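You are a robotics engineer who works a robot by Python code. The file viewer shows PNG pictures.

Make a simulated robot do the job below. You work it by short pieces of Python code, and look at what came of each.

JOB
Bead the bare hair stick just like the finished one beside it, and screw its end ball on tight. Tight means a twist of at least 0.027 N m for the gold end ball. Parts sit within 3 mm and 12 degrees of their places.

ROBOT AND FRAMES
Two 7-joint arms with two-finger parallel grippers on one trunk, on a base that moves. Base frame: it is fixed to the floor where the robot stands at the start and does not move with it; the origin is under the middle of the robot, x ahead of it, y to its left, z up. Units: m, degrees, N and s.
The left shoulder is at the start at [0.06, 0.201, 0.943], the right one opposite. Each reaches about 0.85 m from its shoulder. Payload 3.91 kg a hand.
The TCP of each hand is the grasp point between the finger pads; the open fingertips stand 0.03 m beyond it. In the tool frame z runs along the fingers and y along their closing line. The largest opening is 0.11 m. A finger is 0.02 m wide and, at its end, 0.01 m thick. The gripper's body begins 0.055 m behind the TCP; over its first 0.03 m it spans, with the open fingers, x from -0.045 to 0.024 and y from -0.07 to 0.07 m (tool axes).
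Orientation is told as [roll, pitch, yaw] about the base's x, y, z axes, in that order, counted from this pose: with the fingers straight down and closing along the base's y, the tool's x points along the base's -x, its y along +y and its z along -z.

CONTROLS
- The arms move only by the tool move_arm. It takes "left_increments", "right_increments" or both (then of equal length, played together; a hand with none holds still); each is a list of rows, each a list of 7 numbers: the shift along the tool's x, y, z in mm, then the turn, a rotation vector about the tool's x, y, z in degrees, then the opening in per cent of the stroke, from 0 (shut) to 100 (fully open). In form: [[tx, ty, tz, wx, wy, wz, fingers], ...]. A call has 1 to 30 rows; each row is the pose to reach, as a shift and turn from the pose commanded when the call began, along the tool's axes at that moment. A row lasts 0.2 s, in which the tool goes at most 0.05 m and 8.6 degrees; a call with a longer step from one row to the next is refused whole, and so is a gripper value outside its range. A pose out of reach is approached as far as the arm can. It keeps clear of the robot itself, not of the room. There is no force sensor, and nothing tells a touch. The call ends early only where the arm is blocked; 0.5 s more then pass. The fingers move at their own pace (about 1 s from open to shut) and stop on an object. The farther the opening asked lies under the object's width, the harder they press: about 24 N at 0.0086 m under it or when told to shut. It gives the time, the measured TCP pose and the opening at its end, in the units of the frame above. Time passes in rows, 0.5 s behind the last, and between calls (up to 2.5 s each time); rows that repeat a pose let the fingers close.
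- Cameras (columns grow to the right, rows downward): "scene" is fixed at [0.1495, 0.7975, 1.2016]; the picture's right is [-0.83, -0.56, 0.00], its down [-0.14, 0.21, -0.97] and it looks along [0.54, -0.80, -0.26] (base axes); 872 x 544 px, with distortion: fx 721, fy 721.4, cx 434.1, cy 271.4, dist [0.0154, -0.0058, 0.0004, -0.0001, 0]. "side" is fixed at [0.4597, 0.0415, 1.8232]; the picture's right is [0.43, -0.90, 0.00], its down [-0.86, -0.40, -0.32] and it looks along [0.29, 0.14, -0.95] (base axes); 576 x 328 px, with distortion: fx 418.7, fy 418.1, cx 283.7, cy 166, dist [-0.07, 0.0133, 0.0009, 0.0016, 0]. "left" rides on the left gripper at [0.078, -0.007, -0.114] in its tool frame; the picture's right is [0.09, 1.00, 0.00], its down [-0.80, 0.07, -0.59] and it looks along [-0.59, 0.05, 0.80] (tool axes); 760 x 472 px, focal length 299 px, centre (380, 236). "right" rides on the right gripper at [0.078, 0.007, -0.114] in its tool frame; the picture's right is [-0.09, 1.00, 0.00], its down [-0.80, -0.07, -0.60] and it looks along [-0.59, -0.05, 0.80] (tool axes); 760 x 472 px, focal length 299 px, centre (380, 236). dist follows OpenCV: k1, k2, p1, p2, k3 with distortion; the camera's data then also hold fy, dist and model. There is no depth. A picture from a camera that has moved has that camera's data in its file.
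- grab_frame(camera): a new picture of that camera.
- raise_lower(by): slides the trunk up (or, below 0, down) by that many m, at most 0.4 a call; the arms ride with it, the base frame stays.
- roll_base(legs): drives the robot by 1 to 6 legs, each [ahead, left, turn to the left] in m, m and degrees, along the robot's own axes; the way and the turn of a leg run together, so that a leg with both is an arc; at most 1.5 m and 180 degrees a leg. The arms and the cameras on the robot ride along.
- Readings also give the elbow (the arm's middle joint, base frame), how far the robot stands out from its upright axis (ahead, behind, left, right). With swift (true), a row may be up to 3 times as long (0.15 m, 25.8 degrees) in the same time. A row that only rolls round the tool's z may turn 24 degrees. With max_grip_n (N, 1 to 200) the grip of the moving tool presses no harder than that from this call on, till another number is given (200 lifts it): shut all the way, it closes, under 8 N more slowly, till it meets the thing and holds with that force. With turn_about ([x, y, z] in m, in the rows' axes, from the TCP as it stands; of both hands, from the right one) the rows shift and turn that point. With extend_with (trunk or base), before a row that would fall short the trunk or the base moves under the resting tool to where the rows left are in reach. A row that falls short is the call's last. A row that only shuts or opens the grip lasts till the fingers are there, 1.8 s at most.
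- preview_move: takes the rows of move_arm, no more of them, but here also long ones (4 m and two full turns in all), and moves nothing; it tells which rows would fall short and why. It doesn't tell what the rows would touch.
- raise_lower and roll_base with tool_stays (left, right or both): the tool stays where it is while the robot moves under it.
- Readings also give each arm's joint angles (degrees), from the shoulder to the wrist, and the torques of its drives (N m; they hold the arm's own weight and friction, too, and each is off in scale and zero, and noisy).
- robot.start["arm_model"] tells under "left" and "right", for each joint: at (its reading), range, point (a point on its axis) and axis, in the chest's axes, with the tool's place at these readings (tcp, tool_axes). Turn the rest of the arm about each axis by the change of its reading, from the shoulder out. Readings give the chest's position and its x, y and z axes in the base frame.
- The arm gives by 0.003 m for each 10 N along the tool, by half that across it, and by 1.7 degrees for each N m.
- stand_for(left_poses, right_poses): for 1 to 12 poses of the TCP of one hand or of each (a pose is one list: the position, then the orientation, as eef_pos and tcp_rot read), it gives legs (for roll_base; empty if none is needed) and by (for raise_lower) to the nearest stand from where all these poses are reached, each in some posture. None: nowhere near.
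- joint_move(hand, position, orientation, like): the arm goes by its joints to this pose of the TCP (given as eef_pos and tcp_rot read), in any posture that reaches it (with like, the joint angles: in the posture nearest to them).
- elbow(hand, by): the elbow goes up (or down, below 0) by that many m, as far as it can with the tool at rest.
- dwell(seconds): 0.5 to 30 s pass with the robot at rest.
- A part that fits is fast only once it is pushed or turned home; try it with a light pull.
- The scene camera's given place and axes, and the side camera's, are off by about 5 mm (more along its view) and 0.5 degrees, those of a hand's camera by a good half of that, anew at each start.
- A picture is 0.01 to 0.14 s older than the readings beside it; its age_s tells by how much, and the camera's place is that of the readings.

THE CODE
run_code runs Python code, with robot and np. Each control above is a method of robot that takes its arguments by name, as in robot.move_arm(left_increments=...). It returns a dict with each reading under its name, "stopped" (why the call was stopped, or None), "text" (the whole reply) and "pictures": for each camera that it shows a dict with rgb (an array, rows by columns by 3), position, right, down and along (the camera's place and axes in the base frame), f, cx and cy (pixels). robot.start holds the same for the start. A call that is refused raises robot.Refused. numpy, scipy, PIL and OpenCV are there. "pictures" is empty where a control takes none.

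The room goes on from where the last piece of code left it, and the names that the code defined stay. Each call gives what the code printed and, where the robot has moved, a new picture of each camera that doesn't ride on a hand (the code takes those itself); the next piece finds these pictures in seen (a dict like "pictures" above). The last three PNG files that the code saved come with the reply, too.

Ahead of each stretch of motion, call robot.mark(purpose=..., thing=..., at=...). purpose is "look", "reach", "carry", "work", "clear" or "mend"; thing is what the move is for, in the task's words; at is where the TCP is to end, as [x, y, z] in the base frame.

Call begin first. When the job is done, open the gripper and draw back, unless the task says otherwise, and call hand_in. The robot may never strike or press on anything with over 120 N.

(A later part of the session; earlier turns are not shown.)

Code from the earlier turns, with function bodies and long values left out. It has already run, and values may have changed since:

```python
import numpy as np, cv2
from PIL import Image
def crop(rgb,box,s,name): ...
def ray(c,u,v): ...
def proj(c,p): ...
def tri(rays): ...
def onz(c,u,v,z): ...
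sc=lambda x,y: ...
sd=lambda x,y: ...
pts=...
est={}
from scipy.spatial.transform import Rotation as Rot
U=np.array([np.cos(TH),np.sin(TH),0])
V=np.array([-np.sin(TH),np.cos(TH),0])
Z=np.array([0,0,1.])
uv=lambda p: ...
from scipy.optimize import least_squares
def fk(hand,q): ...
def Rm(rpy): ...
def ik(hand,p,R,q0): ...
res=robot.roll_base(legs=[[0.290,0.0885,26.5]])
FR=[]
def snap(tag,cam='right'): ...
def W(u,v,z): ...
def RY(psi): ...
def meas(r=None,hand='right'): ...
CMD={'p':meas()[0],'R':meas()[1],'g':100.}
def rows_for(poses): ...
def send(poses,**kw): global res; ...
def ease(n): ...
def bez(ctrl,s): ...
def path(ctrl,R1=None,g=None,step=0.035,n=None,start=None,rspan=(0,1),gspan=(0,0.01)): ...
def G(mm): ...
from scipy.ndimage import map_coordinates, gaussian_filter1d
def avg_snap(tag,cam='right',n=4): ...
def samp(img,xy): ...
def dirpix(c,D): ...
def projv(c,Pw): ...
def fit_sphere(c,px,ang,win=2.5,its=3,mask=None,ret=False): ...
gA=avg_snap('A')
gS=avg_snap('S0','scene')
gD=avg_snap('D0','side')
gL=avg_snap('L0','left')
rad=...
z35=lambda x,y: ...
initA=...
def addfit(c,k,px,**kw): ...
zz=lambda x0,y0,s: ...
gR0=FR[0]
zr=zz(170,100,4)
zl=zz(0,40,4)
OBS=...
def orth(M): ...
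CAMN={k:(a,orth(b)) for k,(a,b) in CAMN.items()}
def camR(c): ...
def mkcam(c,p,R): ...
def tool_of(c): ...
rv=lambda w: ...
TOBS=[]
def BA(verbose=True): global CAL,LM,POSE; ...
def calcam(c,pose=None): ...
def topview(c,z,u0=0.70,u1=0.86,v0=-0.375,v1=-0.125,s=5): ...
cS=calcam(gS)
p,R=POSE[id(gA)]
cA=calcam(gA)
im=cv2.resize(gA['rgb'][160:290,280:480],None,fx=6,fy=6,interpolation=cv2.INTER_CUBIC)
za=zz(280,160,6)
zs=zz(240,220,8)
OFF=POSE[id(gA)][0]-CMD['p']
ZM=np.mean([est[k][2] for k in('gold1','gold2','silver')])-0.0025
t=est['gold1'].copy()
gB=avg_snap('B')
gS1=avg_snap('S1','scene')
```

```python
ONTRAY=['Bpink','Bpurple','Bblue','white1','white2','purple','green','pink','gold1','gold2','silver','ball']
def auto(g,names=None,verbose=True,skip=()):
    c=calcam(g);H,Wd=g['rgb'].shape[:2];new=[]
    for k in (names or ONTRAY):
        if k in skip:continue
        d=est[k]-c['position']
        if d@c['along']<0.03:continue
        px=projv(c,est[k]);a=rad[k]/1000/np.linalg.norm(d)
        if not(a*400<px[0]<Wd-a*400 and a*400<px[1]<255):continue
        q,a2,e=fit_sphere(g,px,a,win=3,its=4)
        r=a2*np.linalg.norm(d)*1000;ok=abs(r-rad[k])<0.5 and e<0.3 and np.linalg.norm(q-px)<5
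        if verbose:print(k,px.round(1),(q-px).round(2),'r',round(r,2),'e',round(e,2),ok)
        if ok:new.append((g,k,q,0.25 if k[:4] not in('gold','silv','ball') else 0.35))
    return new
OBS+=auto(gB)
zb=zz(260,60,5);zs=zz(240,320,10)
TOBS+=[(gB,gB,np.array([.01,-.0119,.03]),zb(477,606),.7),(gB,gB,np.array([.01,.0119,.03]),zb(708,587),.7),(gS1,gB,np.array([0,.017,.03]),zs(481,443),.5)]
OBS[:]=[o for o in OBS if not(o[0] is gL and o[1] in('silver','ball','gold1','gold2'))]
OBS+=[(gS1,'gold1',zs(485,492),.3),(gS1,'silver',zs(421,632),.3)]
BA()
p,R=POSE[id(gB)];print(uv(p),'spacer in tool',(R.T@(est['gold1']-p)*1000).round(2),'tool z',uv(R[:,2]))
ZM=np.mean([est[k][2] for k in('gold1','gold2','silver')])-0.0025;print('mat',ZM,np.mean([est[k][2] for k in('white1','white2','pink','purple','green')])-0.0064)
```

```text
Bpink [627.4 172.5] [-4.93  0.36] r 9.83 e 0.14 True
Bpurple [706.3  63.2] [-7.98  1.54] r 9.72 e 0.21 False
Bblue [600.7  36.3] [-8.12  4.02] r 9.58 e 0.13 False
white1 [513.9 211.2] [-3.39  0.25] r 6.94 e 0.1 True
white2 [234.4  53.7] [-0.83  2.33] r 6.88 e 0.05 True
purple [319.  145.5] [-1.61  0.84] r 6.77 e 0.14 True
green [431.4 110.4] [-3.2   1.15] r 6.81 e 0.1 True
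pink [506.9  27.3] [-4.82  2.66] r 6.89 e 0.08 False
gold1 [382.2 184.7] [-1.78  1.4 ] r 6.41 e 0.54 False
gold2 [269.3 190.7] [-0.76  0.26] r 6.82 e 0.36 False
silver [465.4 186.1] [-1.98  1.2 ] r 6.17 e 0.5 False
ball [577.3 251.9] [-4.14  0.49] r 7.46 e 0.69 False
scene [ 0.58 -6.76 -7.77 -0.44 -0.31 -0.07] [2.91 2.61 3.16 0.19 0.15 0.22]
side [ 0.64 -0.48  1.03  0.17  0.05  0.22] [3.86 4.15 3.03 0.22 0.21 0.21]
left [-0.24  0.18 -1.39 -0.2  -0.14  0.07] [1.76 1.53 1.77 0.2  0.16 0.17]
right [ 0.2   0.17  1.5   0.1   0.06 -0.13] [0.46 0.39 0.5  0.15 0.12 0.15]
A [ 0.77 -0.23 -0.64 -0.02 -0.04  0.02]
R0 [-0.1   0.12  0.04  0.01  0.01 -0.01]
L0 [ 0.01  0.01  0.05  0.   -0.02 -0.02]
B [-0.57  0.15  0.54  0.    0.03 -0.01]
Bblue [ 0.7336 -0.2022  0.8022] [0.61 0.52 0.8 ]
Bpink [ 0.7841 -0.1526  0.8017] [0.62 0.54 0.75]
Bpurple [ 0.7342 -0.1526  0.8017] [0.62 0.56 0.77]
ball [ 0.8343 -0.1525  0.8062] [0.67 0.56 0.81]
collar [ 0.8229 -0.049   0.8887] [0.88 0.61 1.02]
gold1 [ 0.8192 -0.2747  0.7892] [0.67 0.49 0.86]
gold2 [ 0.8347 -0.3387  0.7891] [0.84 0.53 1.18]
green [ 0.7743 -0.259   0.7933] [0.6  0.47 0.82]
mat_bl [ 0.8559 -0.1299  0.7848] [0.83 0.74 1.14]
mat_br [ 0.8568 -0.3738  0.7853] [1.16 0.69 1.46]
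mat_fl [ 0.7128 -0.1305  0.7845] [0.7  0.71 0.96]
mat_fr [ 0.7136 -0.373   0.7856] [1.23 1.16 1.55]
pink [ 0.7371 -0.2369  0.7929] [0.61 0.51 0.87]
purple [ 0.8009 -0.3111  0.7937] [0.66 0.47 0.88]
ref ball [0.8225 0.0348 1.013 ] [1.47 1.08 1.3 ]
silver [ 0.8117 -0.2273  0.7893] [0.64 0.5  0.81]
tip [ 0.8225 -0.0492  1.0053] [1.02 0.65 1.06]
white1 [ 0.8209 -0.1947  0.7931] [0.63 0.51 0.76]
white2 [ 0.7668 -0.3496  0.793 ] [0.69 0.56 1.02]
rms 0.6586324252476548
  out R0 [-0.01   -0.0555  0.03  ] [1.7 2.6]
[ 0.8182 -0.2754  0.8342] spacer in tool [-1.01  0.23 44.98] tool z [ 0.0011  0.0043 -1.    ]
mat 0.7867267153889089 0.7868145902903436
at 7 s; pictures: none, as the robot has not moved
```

```python
OBS[:]=[o for o in OBS if o[0] is not gB]
for k in rad: rad[k]={'ball':7.7,'Bpink':9.8,'Bpurple':9.8,'Bblue':9.8}.get(k,6.8)
OBS+=auto(gB,skip=('ball',))
OBS[:]=[o for o in OBS if not(o[0] is gB and o[1] in('gold1','silver','gold2'))]
OBS+=[(gB,'gold1',zb(604,625),.3),(gB,'silver',zb(1018,633),.3)]
OBS[:]=[o for o in OBS if not(o[0] is gA and o[1]=='Bblue') and not(o[0] is gR0 and o[1] in('ball','green'))]
BA()
for g in (gA,gB):
    c=calcam(g)
    print(g['tag'],[(o[1],(o[2]-projv(c,est[o[1]])).round(1).tolist()) for o in OBS if o[0] is g])
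p,R=POSE[id(gB)];print(uv(p),'spacer in tool',(R.T@(est['gold1']-p)*1000).round(2),'tool z',uv(R[:,2]))
ZM=np.mean([est[k][2] for k in('gold1','gold2','silver')])-0.0025;print('mat',ZM,np.mean([est[k][2] for k in('white1','white2','pink','purple','green')])-0.0064)
```

```text
Bpink [622.5 172.9] [-0.02 -0.04] r 9.87 e 0.14 True
Bpurple [699.1  65.2] [-0.83 -0.4 ] r 9.75 e 0.21 True
Bblue [594.7  38.7] [-2.84  2.05] r 9.83 e 0.12 True
white1 [510.6 211.4] [-0.08  0.04] r 6.99 e 0.1 True
white2 [233.5  56. ] [0.06 0.05] r 6.96 e 0.05 True
purple [317.4 146.4] [ 0.02 -0.04] r 6.85 e 0.14 True
green [428.3 111.6] [-0.05 -0.05] r 6.88 e 0.09 True
pink [502.4  29.8] [-0.3   0.16] r 6.95 e 0.08 True
gold1 [380.2 184.9] [ 0.12 -0.27] r 7.15 e 0.23 True
gold2 [268.2 191.2] [ 0.31 -0.3 ] r 6.9 e 0.36 False
silver [462.6 186.3] [ 0.23 -0.07] r 6.82 e 0.43 False
scene [ 0.9  -6.74 -8.32 -0.43 -0.3  -0.05] [2.81 2.61 3.11 0.19 0.15 0.22]
side [ 0.88 -0.48  0.93  0.16  0.04  0.2 ] [3.87 4.15 3.02 0.22 0.21 0.21]
left [-0.4   0.23 -1.04 -0.21 -0.16  0.07] [1.76 1.53 1.73 0.2  0.16 0.17]
right [ 0.26  0.13  1.45  0.09  0.08 -0.13] [0.45 0.39 0.5  0.15 0.12 0.15]
A [ 0.69 -0.21 -0.71 -0.03 -0.07  0.04]
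R0 [-0.1   0.09  0.07  0.01  0.01 -0.01]
L0 [ 0.01  0.02  0.04  0.   -0.02 -0.02]
B [-0.53  0.15  0.57  0.01  0.06 -0.02]
Bblue [ 0.7344 -0.2026  0.8018] [0.58 0.52 0.77]
Bpink [ 0.7841 -0.1525  0.8017] [0.6  0.54 0.76]
Bpurple [ 0.7342 -0.1527  0.8015] [0.6  0.56 0.76]
ball [ 0.8341 -0.1525  0.8061] [0.65 0.6  0.83]
collar [ 0.8229 -0.049   0.8886] [0.87 0.61 1.03]
gold1 [ 0.8191 -0.2746  0.7891] [0.63 0.47 0.85]
gold2 [ 0.8347 -0.3387  0.7892] [0.82 0.53 1.19]
green [ 0.7743 -0.2589  0.7932] [0.58 0.47 0.86]
mat_bl [ 0.8558 -0.1299  0.7848] [0.81 0.74 1.15]
mat_br [ 0.8568 -0.3737  0.7854] [1.14 0.69 1.45]
mat_fl [ 0.7128 -0.1305  0.7844] [0.68 0.71 0.96]
mat_fr [ 0.7136 -0.3731  0.7855] [1.22 1.15 1.55]
pink [ 0.7371 -0.2369  0.7928] [0.58 0.5  0.83]
purple [ 0.8009 -0.3111  0.7936] [0.64 0.47 0.89]
ref ball [0.8225 0.0348 1.0128] [1.47 1.08 1.3 ]
silver [ 0.8116 -0.2271  0.7894] [0.61 0.5  0.81]
tip [ 0.8226 -0.0492  1.0052] [1.02 0.65 1.06]
white1 [ 0.8209 -0.1947  0.7932] [0.61 0.5  0.77]
white2 [ 0.7669 -0.3497  0.793 ] [0.67 0.56 1.03]
rms 0.5907917772964653
  out R0 [-0.01   -0.0555  0.03  ] [1.7 2.5]
A [('ball', [-0.0, -0.2]), ('Bpink', [-0.0, -0.1]), ('Bpurple', [0.2, 0.1]), ('white1', [0.1, 0.1]), ('white2', [0.0, -0.1]), ('purple', [-0.0, 0.0]), ('green', [0.1, -0.0]), ('pink', [0.0, -0.1]), ('gold1', [-0.1, 0.2]), ('gold2', [0.0, 0.0]), ('silver', [-0.2, -0.0]), ('mat_fl', [0.1, 0.3]), ('mat_bl', [-0.0, 0.2]), ('mat_br', [-0.1, -0.2])]
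B [('Bpink', [0.0, 0.0]), ('Bpurple', [-0.1, -0.1]), ('Bblue', [0.0, -0.0]), ('white1', [-0.1, 0.1]), ('white2', [0.0, 0.0]), ('purple', [-0.0, -0.0]), ('green', [-0.1, -0.0]), ('pink', [-0.0, 0.1]), ('gold1', [0.1, -0.1]), ('silver', [0.3, -0.0])]
[ 0.8183 -0.2754  0.8342] spacer in tool [-0.94  0.33 45.08] tool z [ 6.0e-04  4.6e-03 -1.0e+00]
mat 0.7867628874436856 0.7867396293422028
at 7 s; pictures: none, as the robot has not moved
```

```python
def pnp(g,obs=None,verbose=True,prior=(0.7,0.12),skip=()):
    """tool pose against the fitted landmarks"""
    T0=tool_of(g)
    for it in range(2):
        ob=obs if obs is not None else auto(g,verbose=False,skip=skip)
        def f(x):
            c=calcam(g,(T0[0]+x[:3]/1000,rv(np.radians(x[3:]))@T0[1]))
            return np.r_[np.concatenate([(projv(c,est[k])-px)/s for _,k,px,s in ob]) if ob else [],x[:3]/prior[0],x[3:]/prior[1]]
        s=least_squares(f,np.zeros(6),loss='soft_l1')
        POSE[id(g)]=(T0[0]+s.x[:3]/1000,rv(np.radians(s.x[3:]))@T0[1])
    if verbose:print('pnp',g['tag'],[o[1] for o in ob],'corr',s.x.round(2),'rms',np.sqrt((s.fun[:-6]**2).mean()).round(2) if ob else None,'uvz',uv(POSE[id(g)][0]))
    g['obs']=ob
    return POSE[id(g)]
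def intool(g,k):
    p,R=POSE[id(g)];return (R.T@(est[k]-p)*1000).round(2)
d=R@np.array([-0.94,0.33,16.6])/1000
send(path([CMD['p']+d],n=3))
gC=avg_snap('C');gS2=avg_snap('S2','scene')
pnp(gC,skip=('gold1',));print(intool(gC,'gold1'))
crop(gC['rgb'],(310,140,450,250),8,'a.png')
crop(gS2['rgb'],(240,320,340,400),10,'b.png')
```

```text
t 7.8 stopped None uvz [ 0.8197 -0.2728  0.8171] err mm [-1.6  1.4  1.3] rot [0.2, -0.3, 41.4] gap 0.0223 q [10.6, 36.1, 5.5, 86.7, -27.3, 58.0, -6.8]
pnp C ['Bpink', 'Bblue', 'white1', 'white2', 'purple', 'green', 'pink'] corr [-0.48 -1.2   0.97 -0.03  0.02 -0.02] rms 0.31 uvz [ 0.8187 -0.2742  0.8173]
[-0.2  -0.62 28.13]
at 8 s; pictures: scene, side, a.png, b.png
```

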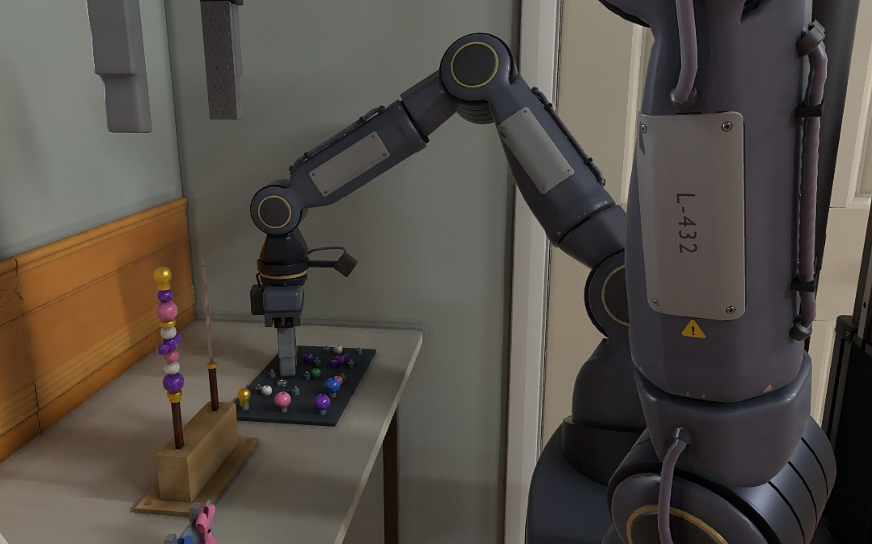

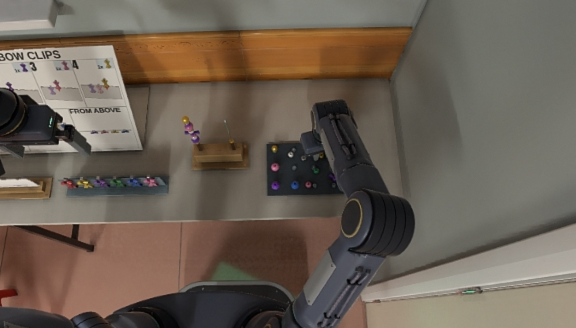

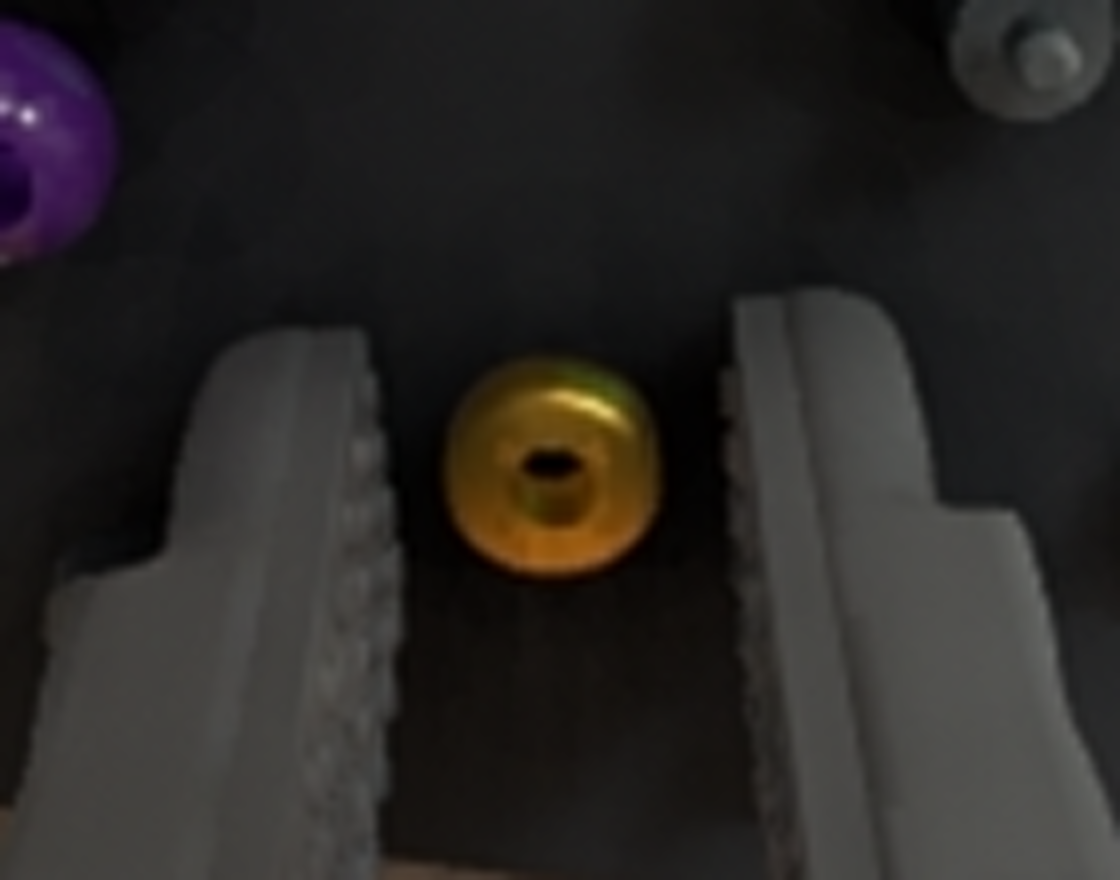

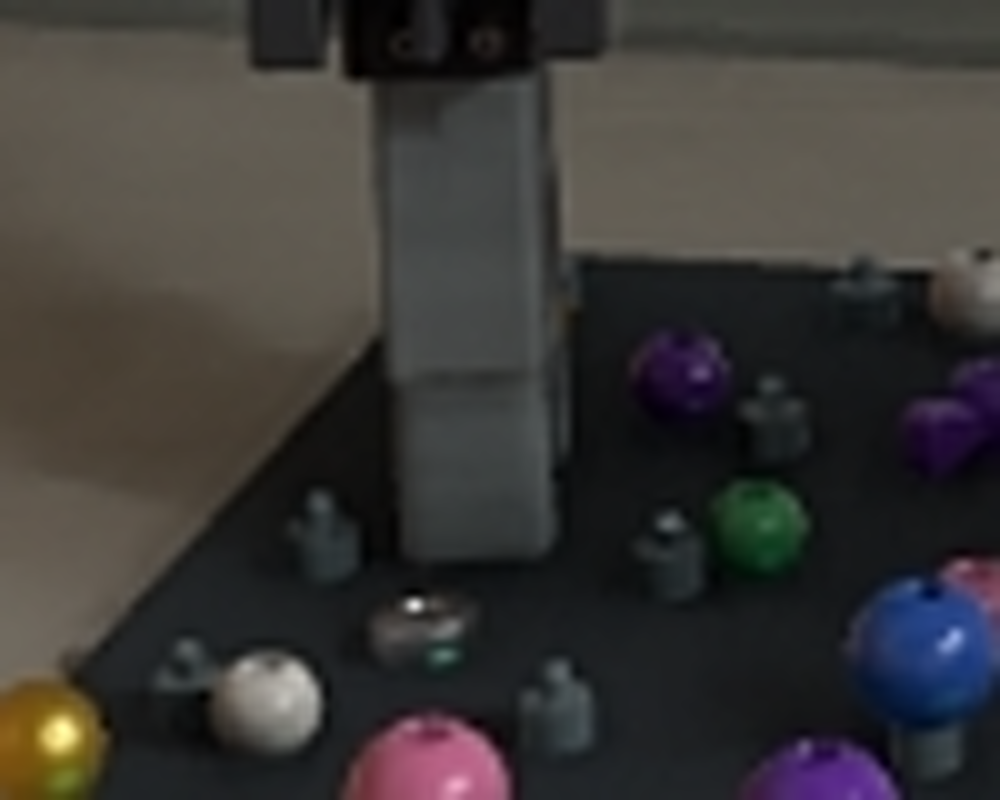

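```python
send([(CMD['p'],CMD['R'],0.)],max_grip_n=8)
gC2=avg_snap('C2')
pnp(gC2,skip=('gold1',));print(intool(gC2,'gold1'))
print(res['right_joint torques'])
crop(gC2['rgb'],(310,140,450,250),8,'a.png')
```

```text
t 9.0 stopped None uvz [ 0.8182 -0.2744  0.8181] err mm [-3.  -0.3  2.3] rot [0.0, 0.0, 41.4] gap 0.0137 q [10.3, 36.1, 5.4, 86.6, -27.5, 58.3, -6.6]
pnp C2 ['Bpink', 'Bblue', 'white1', 'white2', 'purple', 'green', 'pink'] corr [ 0.7   0.93  0.24 -0.01 -0.01 -0.02] rms 0.43 uvz [ 0.8191 -0.2739  0.8179]
[ 0.12 -0.62 28.76]
[-7.35, -13.01, 1.44, -4.63, -0.15, 0.03, -0.05]
at 9 s; pictures: scene, side, a.png
```

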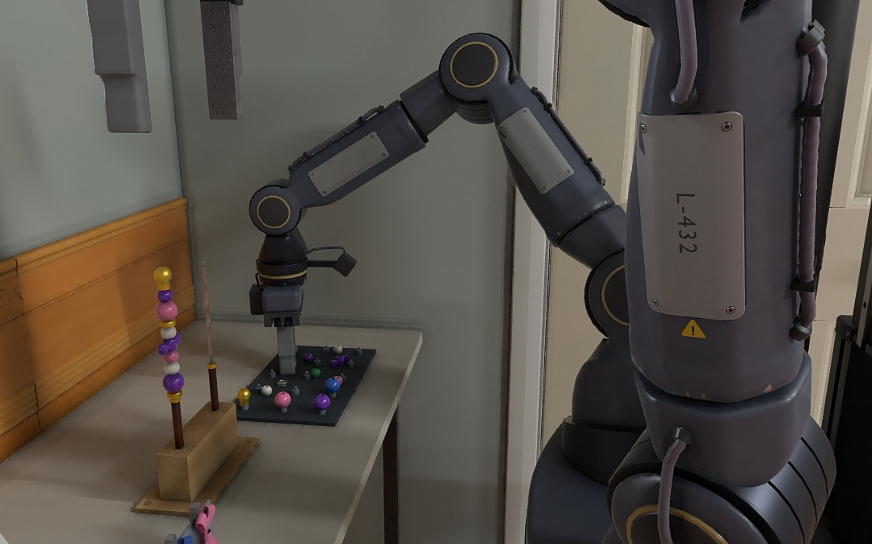

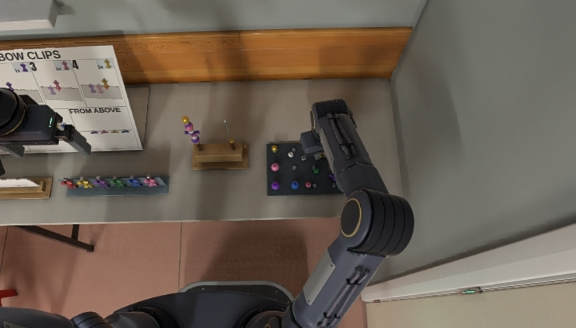

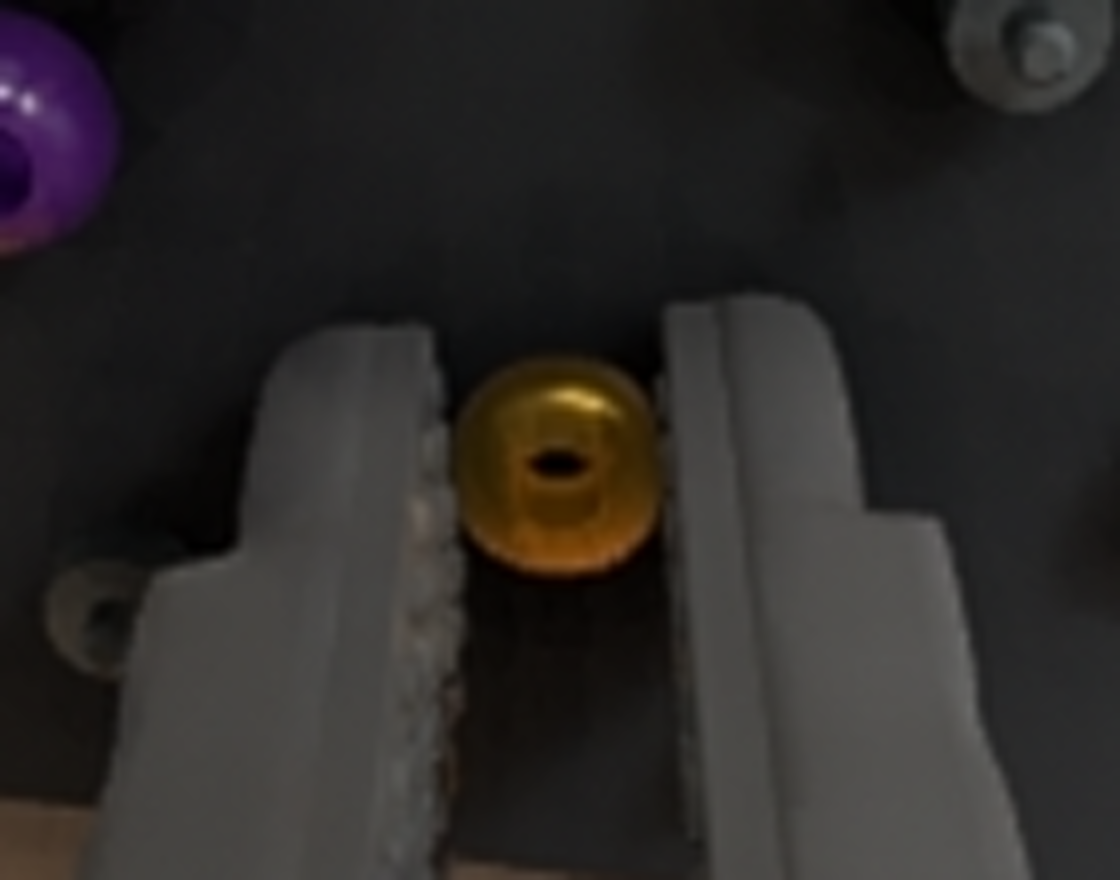

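```python
OBS+=gC['obs']+gC2['obs']
OFF=POSE[id(gC2)][0]-CMD['p'];print(uv(OFF))
ONTRAY.remove('gold1')
tip=est['tip'].copy()
robot.mark(purpose='carry',thing='gold spacer bead',at=(tip+Z*(0.0285-0.055)).tolist())
t=tip+Z*(0.031+0.012)-OFF
p0=CMD['p']
ps=path([p0+Z*0.20,np.r_[p0[:2],t[2]+0.03],np.r_[(t-V*0.08)[:2],t[2]+0.03],t+Z*0.02,t],RY(15),step=0.03)
for q in ps:print(uv(q[0]+OFF))
send(ps+[ps[-1]])
gT=avg_snap('T1');gS3=avg_snap('S3','scene');gL1=avg_snap('L1','left')
Image.fromarray(cv2.resize(gT['rgb'][:290,200:620],None,fx=3,fy=3,interpolation=cv2.INTER_CUBIC)).save('a.png')
crop(gS3['rgb'],(160,200,250,300),9,'b.png')
crop(gL1['rgb'],(80,150,220,260),8,'c.png')
```

```text
[-0.0022  0.0002  0.0021]
[ 0.8191 -0.2739  0.8346]
[ 0.8191 -0.2739  0.8562]
[ 0.8191 -0.2735  0.8819]
[ 0.8191 -0.2723  0.9109]
[ 0.8192 -0.2695  0.9425]
[ 0.8193 -0.2632  0.9754]
[ 0.8196 -0.2506  1.0076]
[ 0.82   -0.2289  1.035 ]
[ 0.8206 -0.1997  1.0532]
[ 0.8212 -0.1676  1.063 ]
[ 0.8217 -0.1362  1.067 ]
[ 0.8221 -0.1072  1.0671]
[ 0.8224 -0.0816  1.0644]
[ 0.8225 -0.0608  1.059 ]
[ 0.8226 -0.0492  1.0482]
t 13.3 stopped None uvz [ 0.8246 -0.0492  1.047 ] err mm [-0.1  0.2  0.9] rot [0.0, 0.1, 41.4] gap 0.0136 q [-20.4, 38.2, 13.1, 56.7, -25.3, 96.4, 15.7]
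at 13 s; pictures: scene, side, a.png, b.png, c.png
```

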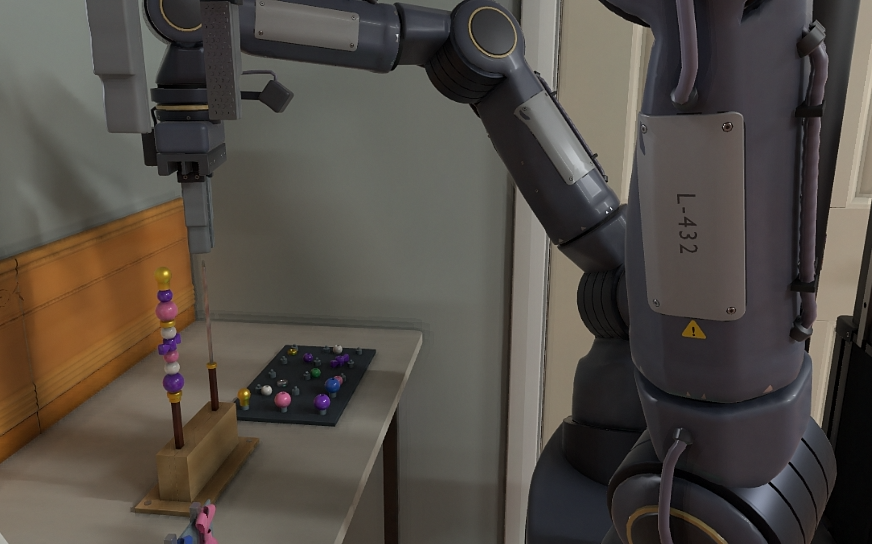

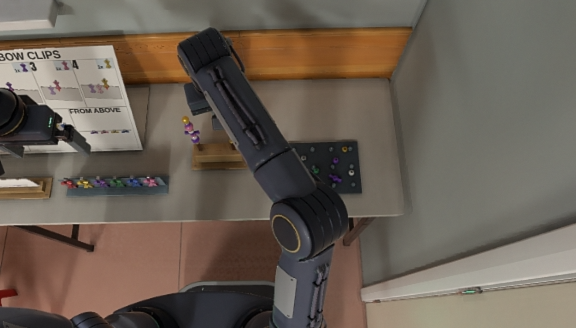

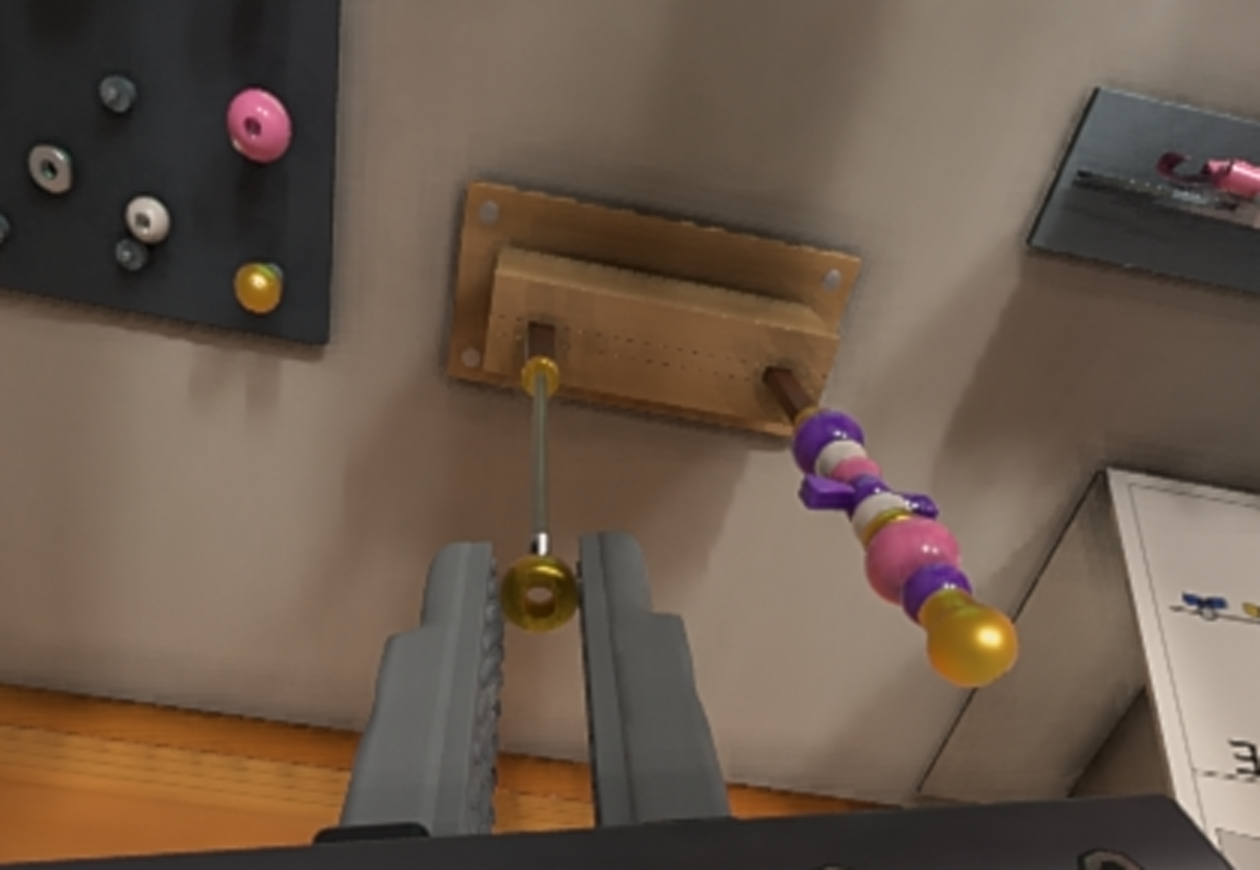

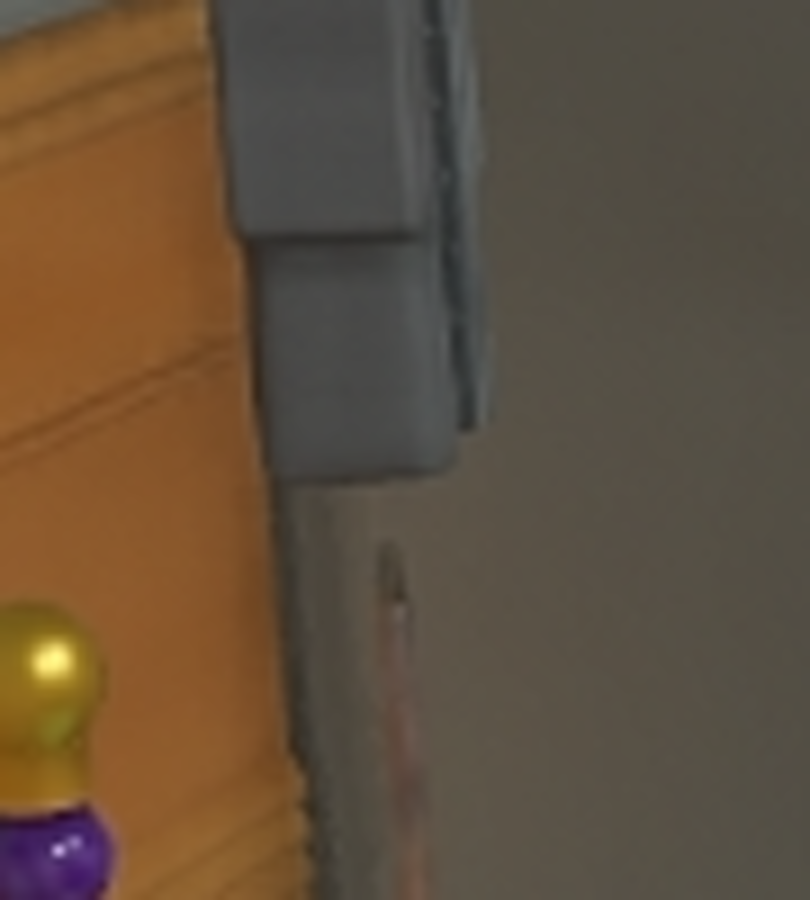

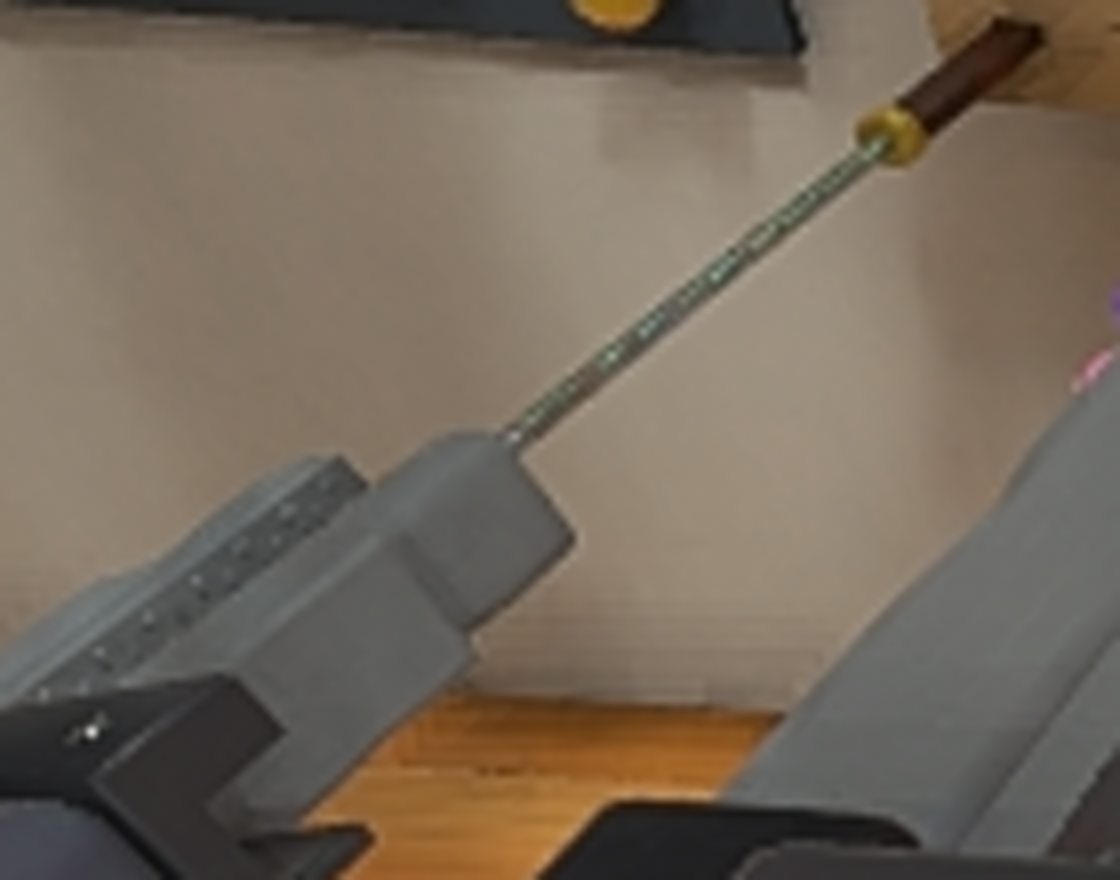

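```python
def big(g,box,s,gain=1.0):
    x0,y0,x1,y1=box
    im=g.get('rgbf',g['rgb'].astype(np.float32))[y0:y1,x0:x1]
    return np.clip(cv2.resize(im,None,fx=s,fy=s,interpolation=cv2.INTER_CUBIC)*gain,0,255).astype(np.uint8)
Image.fromarray(np.hstack([big(gC2,(355,165,405,225),14,1.6),big(gT,(355,165,405,225),14,1.4)])).save('a.png')
Image.fromarray(big(gT,(340,50,550,240),6,1.3)).save('b.png')
```

```text
at 13 s; pictures: a.png, b.png
```

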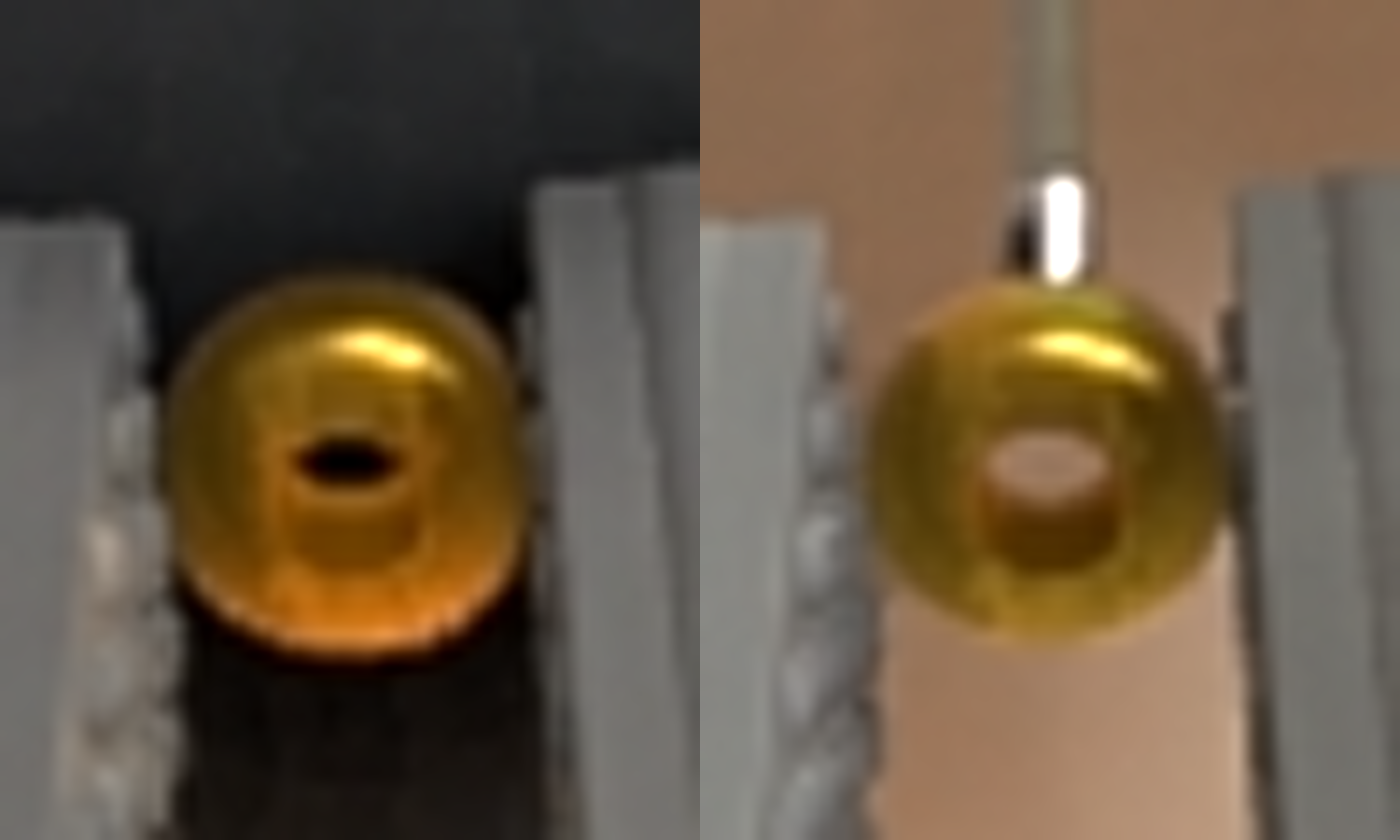

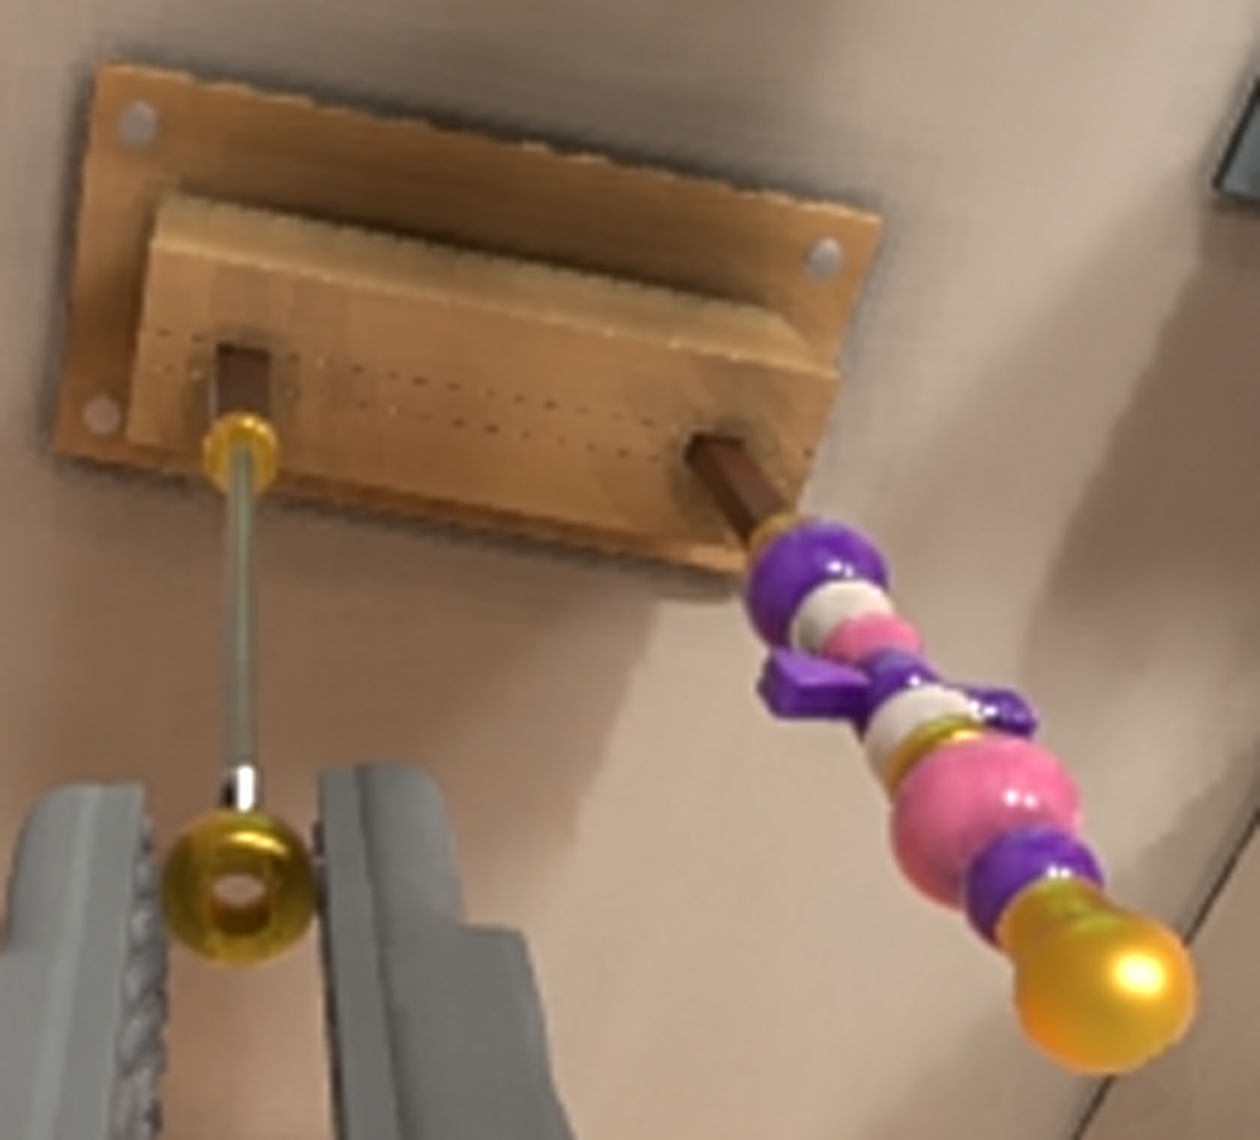

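```python
def rodpts(g,zs_,hw=7,c=None):
    c=c or calcam(g);img=g.get('rgbf',g['rgb']);a,b=est['collar'],est['tip'];out=[]
    pa,pb=projv(c,a),projv(c,b);t=(pb-pa)/np.linalg.norm(pb-pa);n=np.array([-t[1],t[0]])
    for z in zs_:
        P3=a+(b-a)*(z-a[2])/(b[2]-a[2]);q=projv(c,P3)
        for it in range(2):
            s=np.linspace(-hw,hw,57)
            xy=q+s[None,:,None]*n+np.linspace(-2,2,5)[:,None,None]*t
            S=samp(img,xy).mean(0);bg=S[:5].mean(0)+(S[-5:].mean(0)-S[:5].mean(0))*np.linspace(0,1,57)[:,None]
            d=np.linalg.norm(S-bg,axis=1);th=0.4*np.percentile(d,90);idx=np.where(d>th)[0]
            i0,i1=idx[0],idx[-1]
            if i0==0 or i1==56:break
            e0=np.interp(th,[d[i0-1],d[i0]],[s[i0-1],s[i0]]);e1=np.interp(th,[d[i1+1],d[i1]],[s[i1+1],s[i1]])
            q=q+n*(e0+e1)/2
        else:
            out.append((z,q,(q-projv(c,P3))@n,(e1-e0)*((P3-c['position'])@c['along'])/c['f']*1000))
    return out
for g,zr_ in ((gT,np.arange(0.91,0.995,0.012)),(gS3,np.arange(0.90,1.0,0.012)),(gS2,np.arange(0.90,1.0,0.012)),(gL1,np.arange(0.90,0.99,0.012)),(gL,np.arange(0.90,1.0,0.012)),(gR0,np.arange(0.91,1.0,0.012))):
    if g is gL1: POSE[id(gL1)]=POSE[id(gL)]
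    o=rodpts(g,zr_);print(g['tag'],[(round(x[0],3),round(x[2],2),round(x[3],1)) for x in o])
print(meas(gL['res'],'left')[0],meas(gL1['res'],'left')[0])
print(cv2.phaseCorrelate(gL['rgbf'][20:120,300:660].mean(2),gL1['rgbf'][20:120,300:660].mean(2)))
est['ref pink']=est['ref ball']-Z*0.0335;rad['ref pink']=9.8;rad['ref ball']=7.7;rad['collar']=5.7
zt_=zz(340,50,6)
for k,px in {'ref ball':zt_(1103,985),'ref pink':zt_(985,822),'collar':zt_(240,453)}.items():addfit(gT,k,px)
auto(gT);
```

```text
T1 [(np.float64(0.91), np.float64(0.78), np.float64(6.4)), (np.float64(0.922), np.float64(1.28), np.float64(3.6)), (np.float64(0.934), np.float64(1.55), np.float64(3.8)), (np.float64(0.946), np.float64(1.49), np.float64(4.1)), (np.float64(0.958), np.float64(1.32), np.float64(4.1)), (np.float64(0.97), np.float64(1.32), np.float64(4.2)), (np.float64(0.982), np.float64(1.49), np.float64(3.9)), (np.float64(0.994), np.float64(1.31), np.float64(3.5))]
S3 [(np.float64(0.9), np.float64(-0.17), np.float64(4.5)), (np.float64(0.912), np.float64(-0.18), np.float64(4.6)), (np.float64(0.924), np.float64(-0.22), np.float64(4.8)), (np.float64(0.936), np.float64(1.5), np.float64(8.8)), (np.float64(0.948), np.float64(-0.05), np.float64(6.6)), (np.float64(0.96), np.float64(-0.52), np.float64(6.7)), (np.float64(0.972), np.float64(0.52), np.float64(9.6)), (np.float64(0.984), np.float64(-0.09), np.float64(8.5)), (np.float64(0.996), np.float64(-0.54), np.float64(9.8))]
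S2 [(np.float64(0.9), np.float64(1.37), np.float64(8.0)), (np.float64(0.912), np.float64(-0.76), np.float64(3.6)), (np.float64(0.924), np.float64(-0.76), np.float64(5.2)), (np.float64(0.936), np.float64(-0.56), np.float64(3.7)), (np.float64(0.948), np.float64(0.07), np.float64(6.3)), (np.float64(0.96), np.float64(-0.08), np.float64(4.8)), (np.float64(0.972), np.float64(0.73), np.float64(8.4)), (np.float64(0.984), np.float64(-0.15), np.float64(5.8)), (np.float64(0.996), np.float64(-0.63), np.float64(5.5))]
L1 [(np.float64(0.9), np.float64(0.32), np.float64(6.6)), (np.float64(0.912), np.float64(0.11), np.float64(4.9)), (np.float64(0.924), np.float64(0.09), np.float64(4.9)), (np.float64(0.936), np.float64(0.18), np.float64(5.2)), (np.float64(0.948), np.float64(0.06), np.float64(4.9)), (np.float64(0.96), np.float64(0.1), np.float64(4.8)), (np.float64(0.972), np.float64(0.02), np.float64(4.8)), (np.float64(0.984), np.float64(0.01), np.float64(4.7))]
L0 [(np.float64(0.9), np.float64(0.03), np.float64(6.1)), (np.float64(0.912), np.float64(-0.12), np.float64(4.9)), (np.float64(0.924), np.float64(-0.15), np.float64(4.8)), (np.float64(0.936), np.float64(-0.15), np.float64(4.7)), (np.float64(0.948), np.float64(-0.2), np.float64(4.7)), (np.float64(0.96), np.float64(-0.22), np.float64(4.8)), (np.float64(0.972), np.float64(-0.23), np.float64(4.8)), (np.float64(0.984), np.float64(-0.32), np.float64(4.7)), (np.float64(0.996), np.float64(-0.42), np.float64(4.8))]
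R0 [(np.float64(0.91), np.float64(-0.09), np.float64(6.8)), (np.float64(0.922), np.float64(0.16), np.float64(5.9)), (np.float64(0.934), np.float64(0.04), np.float64(4.8)), (np.float64(0.946), np.float64(0.01), np.float64(5.4)), (np.float64(0.958), np.float64(0.48), np.float64(5.7)), (np.float64(0.97), np.float64(0.34), np.float64(5.2)), (np.float64(0.982), np.float64(0.46), np.float64(5.8)), (np.float64(0.994), np.float64(0.33), np.float64(5.0))]
[0.5232 0.5105 1.1934] [0.5236 0.5111 1.1932]
((-0.25211103229563037, -0.09422642331330877), 0.9771259600321451)
T1 ref ball [523.4 213.8] [523.58 214.94] r mm 7.77 res 0.25
T1 ref pink [503.8 186.6] [503.2  186.58] r mm 9.72 res 0.16
T1 collar [379.6 125.1] [379.64 125.41] r mm 5.72 res 0.15
Bpink [286.   41.3] [-0.03  0.33] r 10.0 e 0.06 True
white1 [248.7  72.5] [0.07 0.04] r 6.84 e 0.08 True
purple [127.4  27.4] [-0.04  0.4 ] r 6.64 e 0.38 False
gold2 [112.7  59.6] [-1.72 -1.21] r 6.19 e 0.22 False
silver [217.8  56.1] [-1.32 -0.33] r 6.81 e 0.13 True
ball [285.4  95.4] [0.17 0.15] r 8.08 e 0.11 True
at 13 s; pictures: none, as the robot has not moved
```

```python
OBS+=[o for o in auto(gT,verbose=False) if o[1]!='silver']
OBS+=[(gT,'ref ball',np.array([523.58,214.94]),.4),(gT,'ref pink',np.array([503.2,186.58]),.3),(gT,'collar',np.array([379.64,125.41]),.3)]
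OBS[:]=[o for o in OBS if not(o[1]=='ref ball' and o[0] is gS)]
for k,px,m in (('ref ball',sc(171,142),lambda a:(a<40)|(a>140)),('ref pink',zz(140,255,7)(186,392),lambda a:(np.abs(a-90)>45)&(np.abs(a-270)>45))):
    OBS.append((gS,k,addfit(gS,k,np.array(px),mask=m,win=2),.25))
OBS.append((gR0,'ref pink',addfit(gR0,'ref pink',zr(1221,601),win=2),.3))
zs3=zz(160,200,9)
TOBS+=[(gS3,gT,np.array([0,.0128,.03]),zs3(361,479),.4),(gS3,gT,np.array([.01,-.0077,.03]),zs3(475,431),.6)]
z14=zz(355,165,14)
TOBS+=[(gT,gT,np.array([.01,-.0077,.03]),z14(127,222),.5),(gT,gT,np.array([.01,.0077,.03]),z14(537,184),.5)]
OBS.append((gS3,'tip',zs3(390,541),.4))
BA()
p,R=POSE[id(gT)];print(uv(p),'tip in tool',intool(gT,'tip'),'collar',intool(gT,'collar'))
def tool_cam(cam='right'):
    dt,dw=CAL[cam];t,Rc=CAMN[cam];return mkcam(gT,t+dt,Rc@rv(dw))
def px2tool(px,z):
    return onz(tool_cam(),px[0],px[1],z)*1000
q,a,e=fit_sphere(gT,z14(349,462),7/160);print(q,a,e,'spacer in tool',px2tool(q,0.0285))
for g in(gC,gC2):
    q,a,e=fit_sphere(g,z14(349,462),7/160);print(q,a,e,'spacer in tool',px2tool(q,0.0285),intool(g,'gold1'))
print([(round(x[0],3),round(x[2],2)) for x in rodpts(gT,np.arange(0.92,0.995,0.012))])
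im=big(gS3,(170,205,240,295),12,1.7);cS=calcam(gS3)
def dot(im,c,P3,box,s,col=(255,0,0)):
    q=(projv(c,np.array(P3))-box[:2]+.5)*s-.5;cv2.circle(im,tuple(q.round().astype(int)),2,col,-1)
for z in np.arange(-0.03,0.04,0.005):dot(im,cS,est['tip']+Z*z,(170,205),12,(0,255,0))
for z in np.arange(0.0,0.031,0.005):
    dot(im,cS,p+R@[0,0,z],(170,205),12)
    dot(im,cS,p+R@[.01,-.013,z],(170,205),12,(0,255,255));dot(im,cS,p+R@[-.01,.013,z],(170,205),12,(0,255,255))
Image.fromarray(im).save('a.png')
```

```text
S0 ref ball [162.4 275.1] [162.24 274.72] r mm 7.97 res 0.12
S0 ref pink [166.1 310.6] [165.85 310.13] r mm 10.05 res 0.12
R0 ref pink [474.9 249.9] [474.62 250.39] r mm 9.46 res 0.15
scene [ 1.58 -4.79 -8.27 -0.4  -0.21 -0.14] [2.53 1.95 1.93 0.13 0.13 0.19]
side [ 1.72 -0.32  1.36  0.12  0.03  0.32] [3.74 4.13 2.8  0.22 0.21 0.19]
left [-1.05  0.46 -2.   -0.19 -0.15  0.16] [1.7  1.32 1.71 0.19 0.15 0.16]
right [ 0.39  0.07  1.39  0.06  0.08 -0.07] [0.39 0.33 0.44 0.13 0.11 0.12]
A [ 0.72 -0.21 -1.03 -0.03 -0.06  0.04]
R0 [-0.05  0.11  0.14  0.03  0.02 -0.03]
L0 [ 0.03  0.03  0.07  0.   -0.01 -0.02]
B [-0.5   0.2   0.21  0.01  0.06 -0.02]
C [-0.43 -1.13  0.59 -0.03  0.03 -0.01]
C2 [ 0.73  0.99 -0.11 -0.   -0.02 -0.02]
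T1 [-0.28 -0.07 -0.12  0.01 -0.03  0.04]
Bblue [ 0.7345 -0.2025  0.8015] [0.41 0.45 0.57]
Bpink [ 0.7843 -0.1524  0.8014] [0.42 0.45 0.52]
Bpurple [ 0.7343 -0.1525  0.8012] [0.44 0.48 0.56]
ball [ 0.8343 -0.1523  0.8057] [0.47 0.47 0.6 ]
collar [ 0.824  -0.0496  0.8878] [0.54 0.43 0.68]
gold1 [ 0.8192 -0.2746  0.7888] [0.46 0.42 0.66]
gold2 [ 0.8347 -0.3387  0.7889] [0.68 0.48 1.03]
green [ 0.7744 -0.2589  0.7929] [0.4  0.41 0.67]
mat_bl [ 0.8561 -0.1298  0.7846] [0.66 0.67 0.99]
mat_br [ 0.8568 -0.3738  0.7851] [1.01 0.64 1.28]
mat_fl [ 0.7129 -0.1303  0.7842] [0.54 0.63 0.8 ]
mat_fr [ 0.7134 -0.3728  0.7855] [1.12 1.11 1.39]
pink [ 0.7372 -0.2369  0.7925] [0.4  0.43 0.64]
purple [ 0.8009 -0.3111  0.7933] [0.47 0.4  0.69]
ref ball [0.8237 0.0347 1.0127] [0.57 0.52 0.62]
ref pink [0.8236 0.0345 0.9779] [0.56 0.48 0.62]
silver [ 0.8117 -0.2271  0.7891] [0.43 0.44 0.61]
tip [ 0.8232 -0.0492  1.0054] [0.74 0.53 0.66]
white1 [ 0.8211 -0.1946  0.7929] [0.42 0.43 0.53]
white2 [ 0.7668 -0.3496  0.7928] [0.51 0.49 0.81]
rms 0.5707419582981382
  out R0 [-0.01   -0.0555  0.03  ] [1.9 2.6]
[ 0.8241 -0.0494  1.0465] tip in tool [ 0.75  0.44 41.12] collar [-5.0000e-02  2.0000e-02  1.5869e+02]
[379.23020327 197.35994124] 0.04267590927403381 0.27326322127432334 spacer in tool [-5.22307015e-03 -2.55186614e-01  2.85000000e+01]
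[378.43230185 197.8838819 ] 0.04490258371747172 0.24247993258289302 spacer in tool [-0.28499515 -0.70833531 28.5       ] [-0.18 -0.68 28.07]
[379.33933977 197.69443207] 0.04582086137558936 0.24734980029338605 spacer in tool [-0.21243795 -0.21492714 28.5       ] [ 0.14 -0.67 28.74]
[(np.float64(0.92), np.float64(0.48)), (np.float64(0.932), np.float64(0.77)), (np.float64(0.944), np.float64(0.72)), (np.float64(0.956), np.float64(0.63)), (np.float64(0.968), np.float64(0.69)), (np.float64(0.98), np.float64(0.92)), (np.float64(0.992), np.float64(0.81))]
at 13 s; pictures: a.png
```

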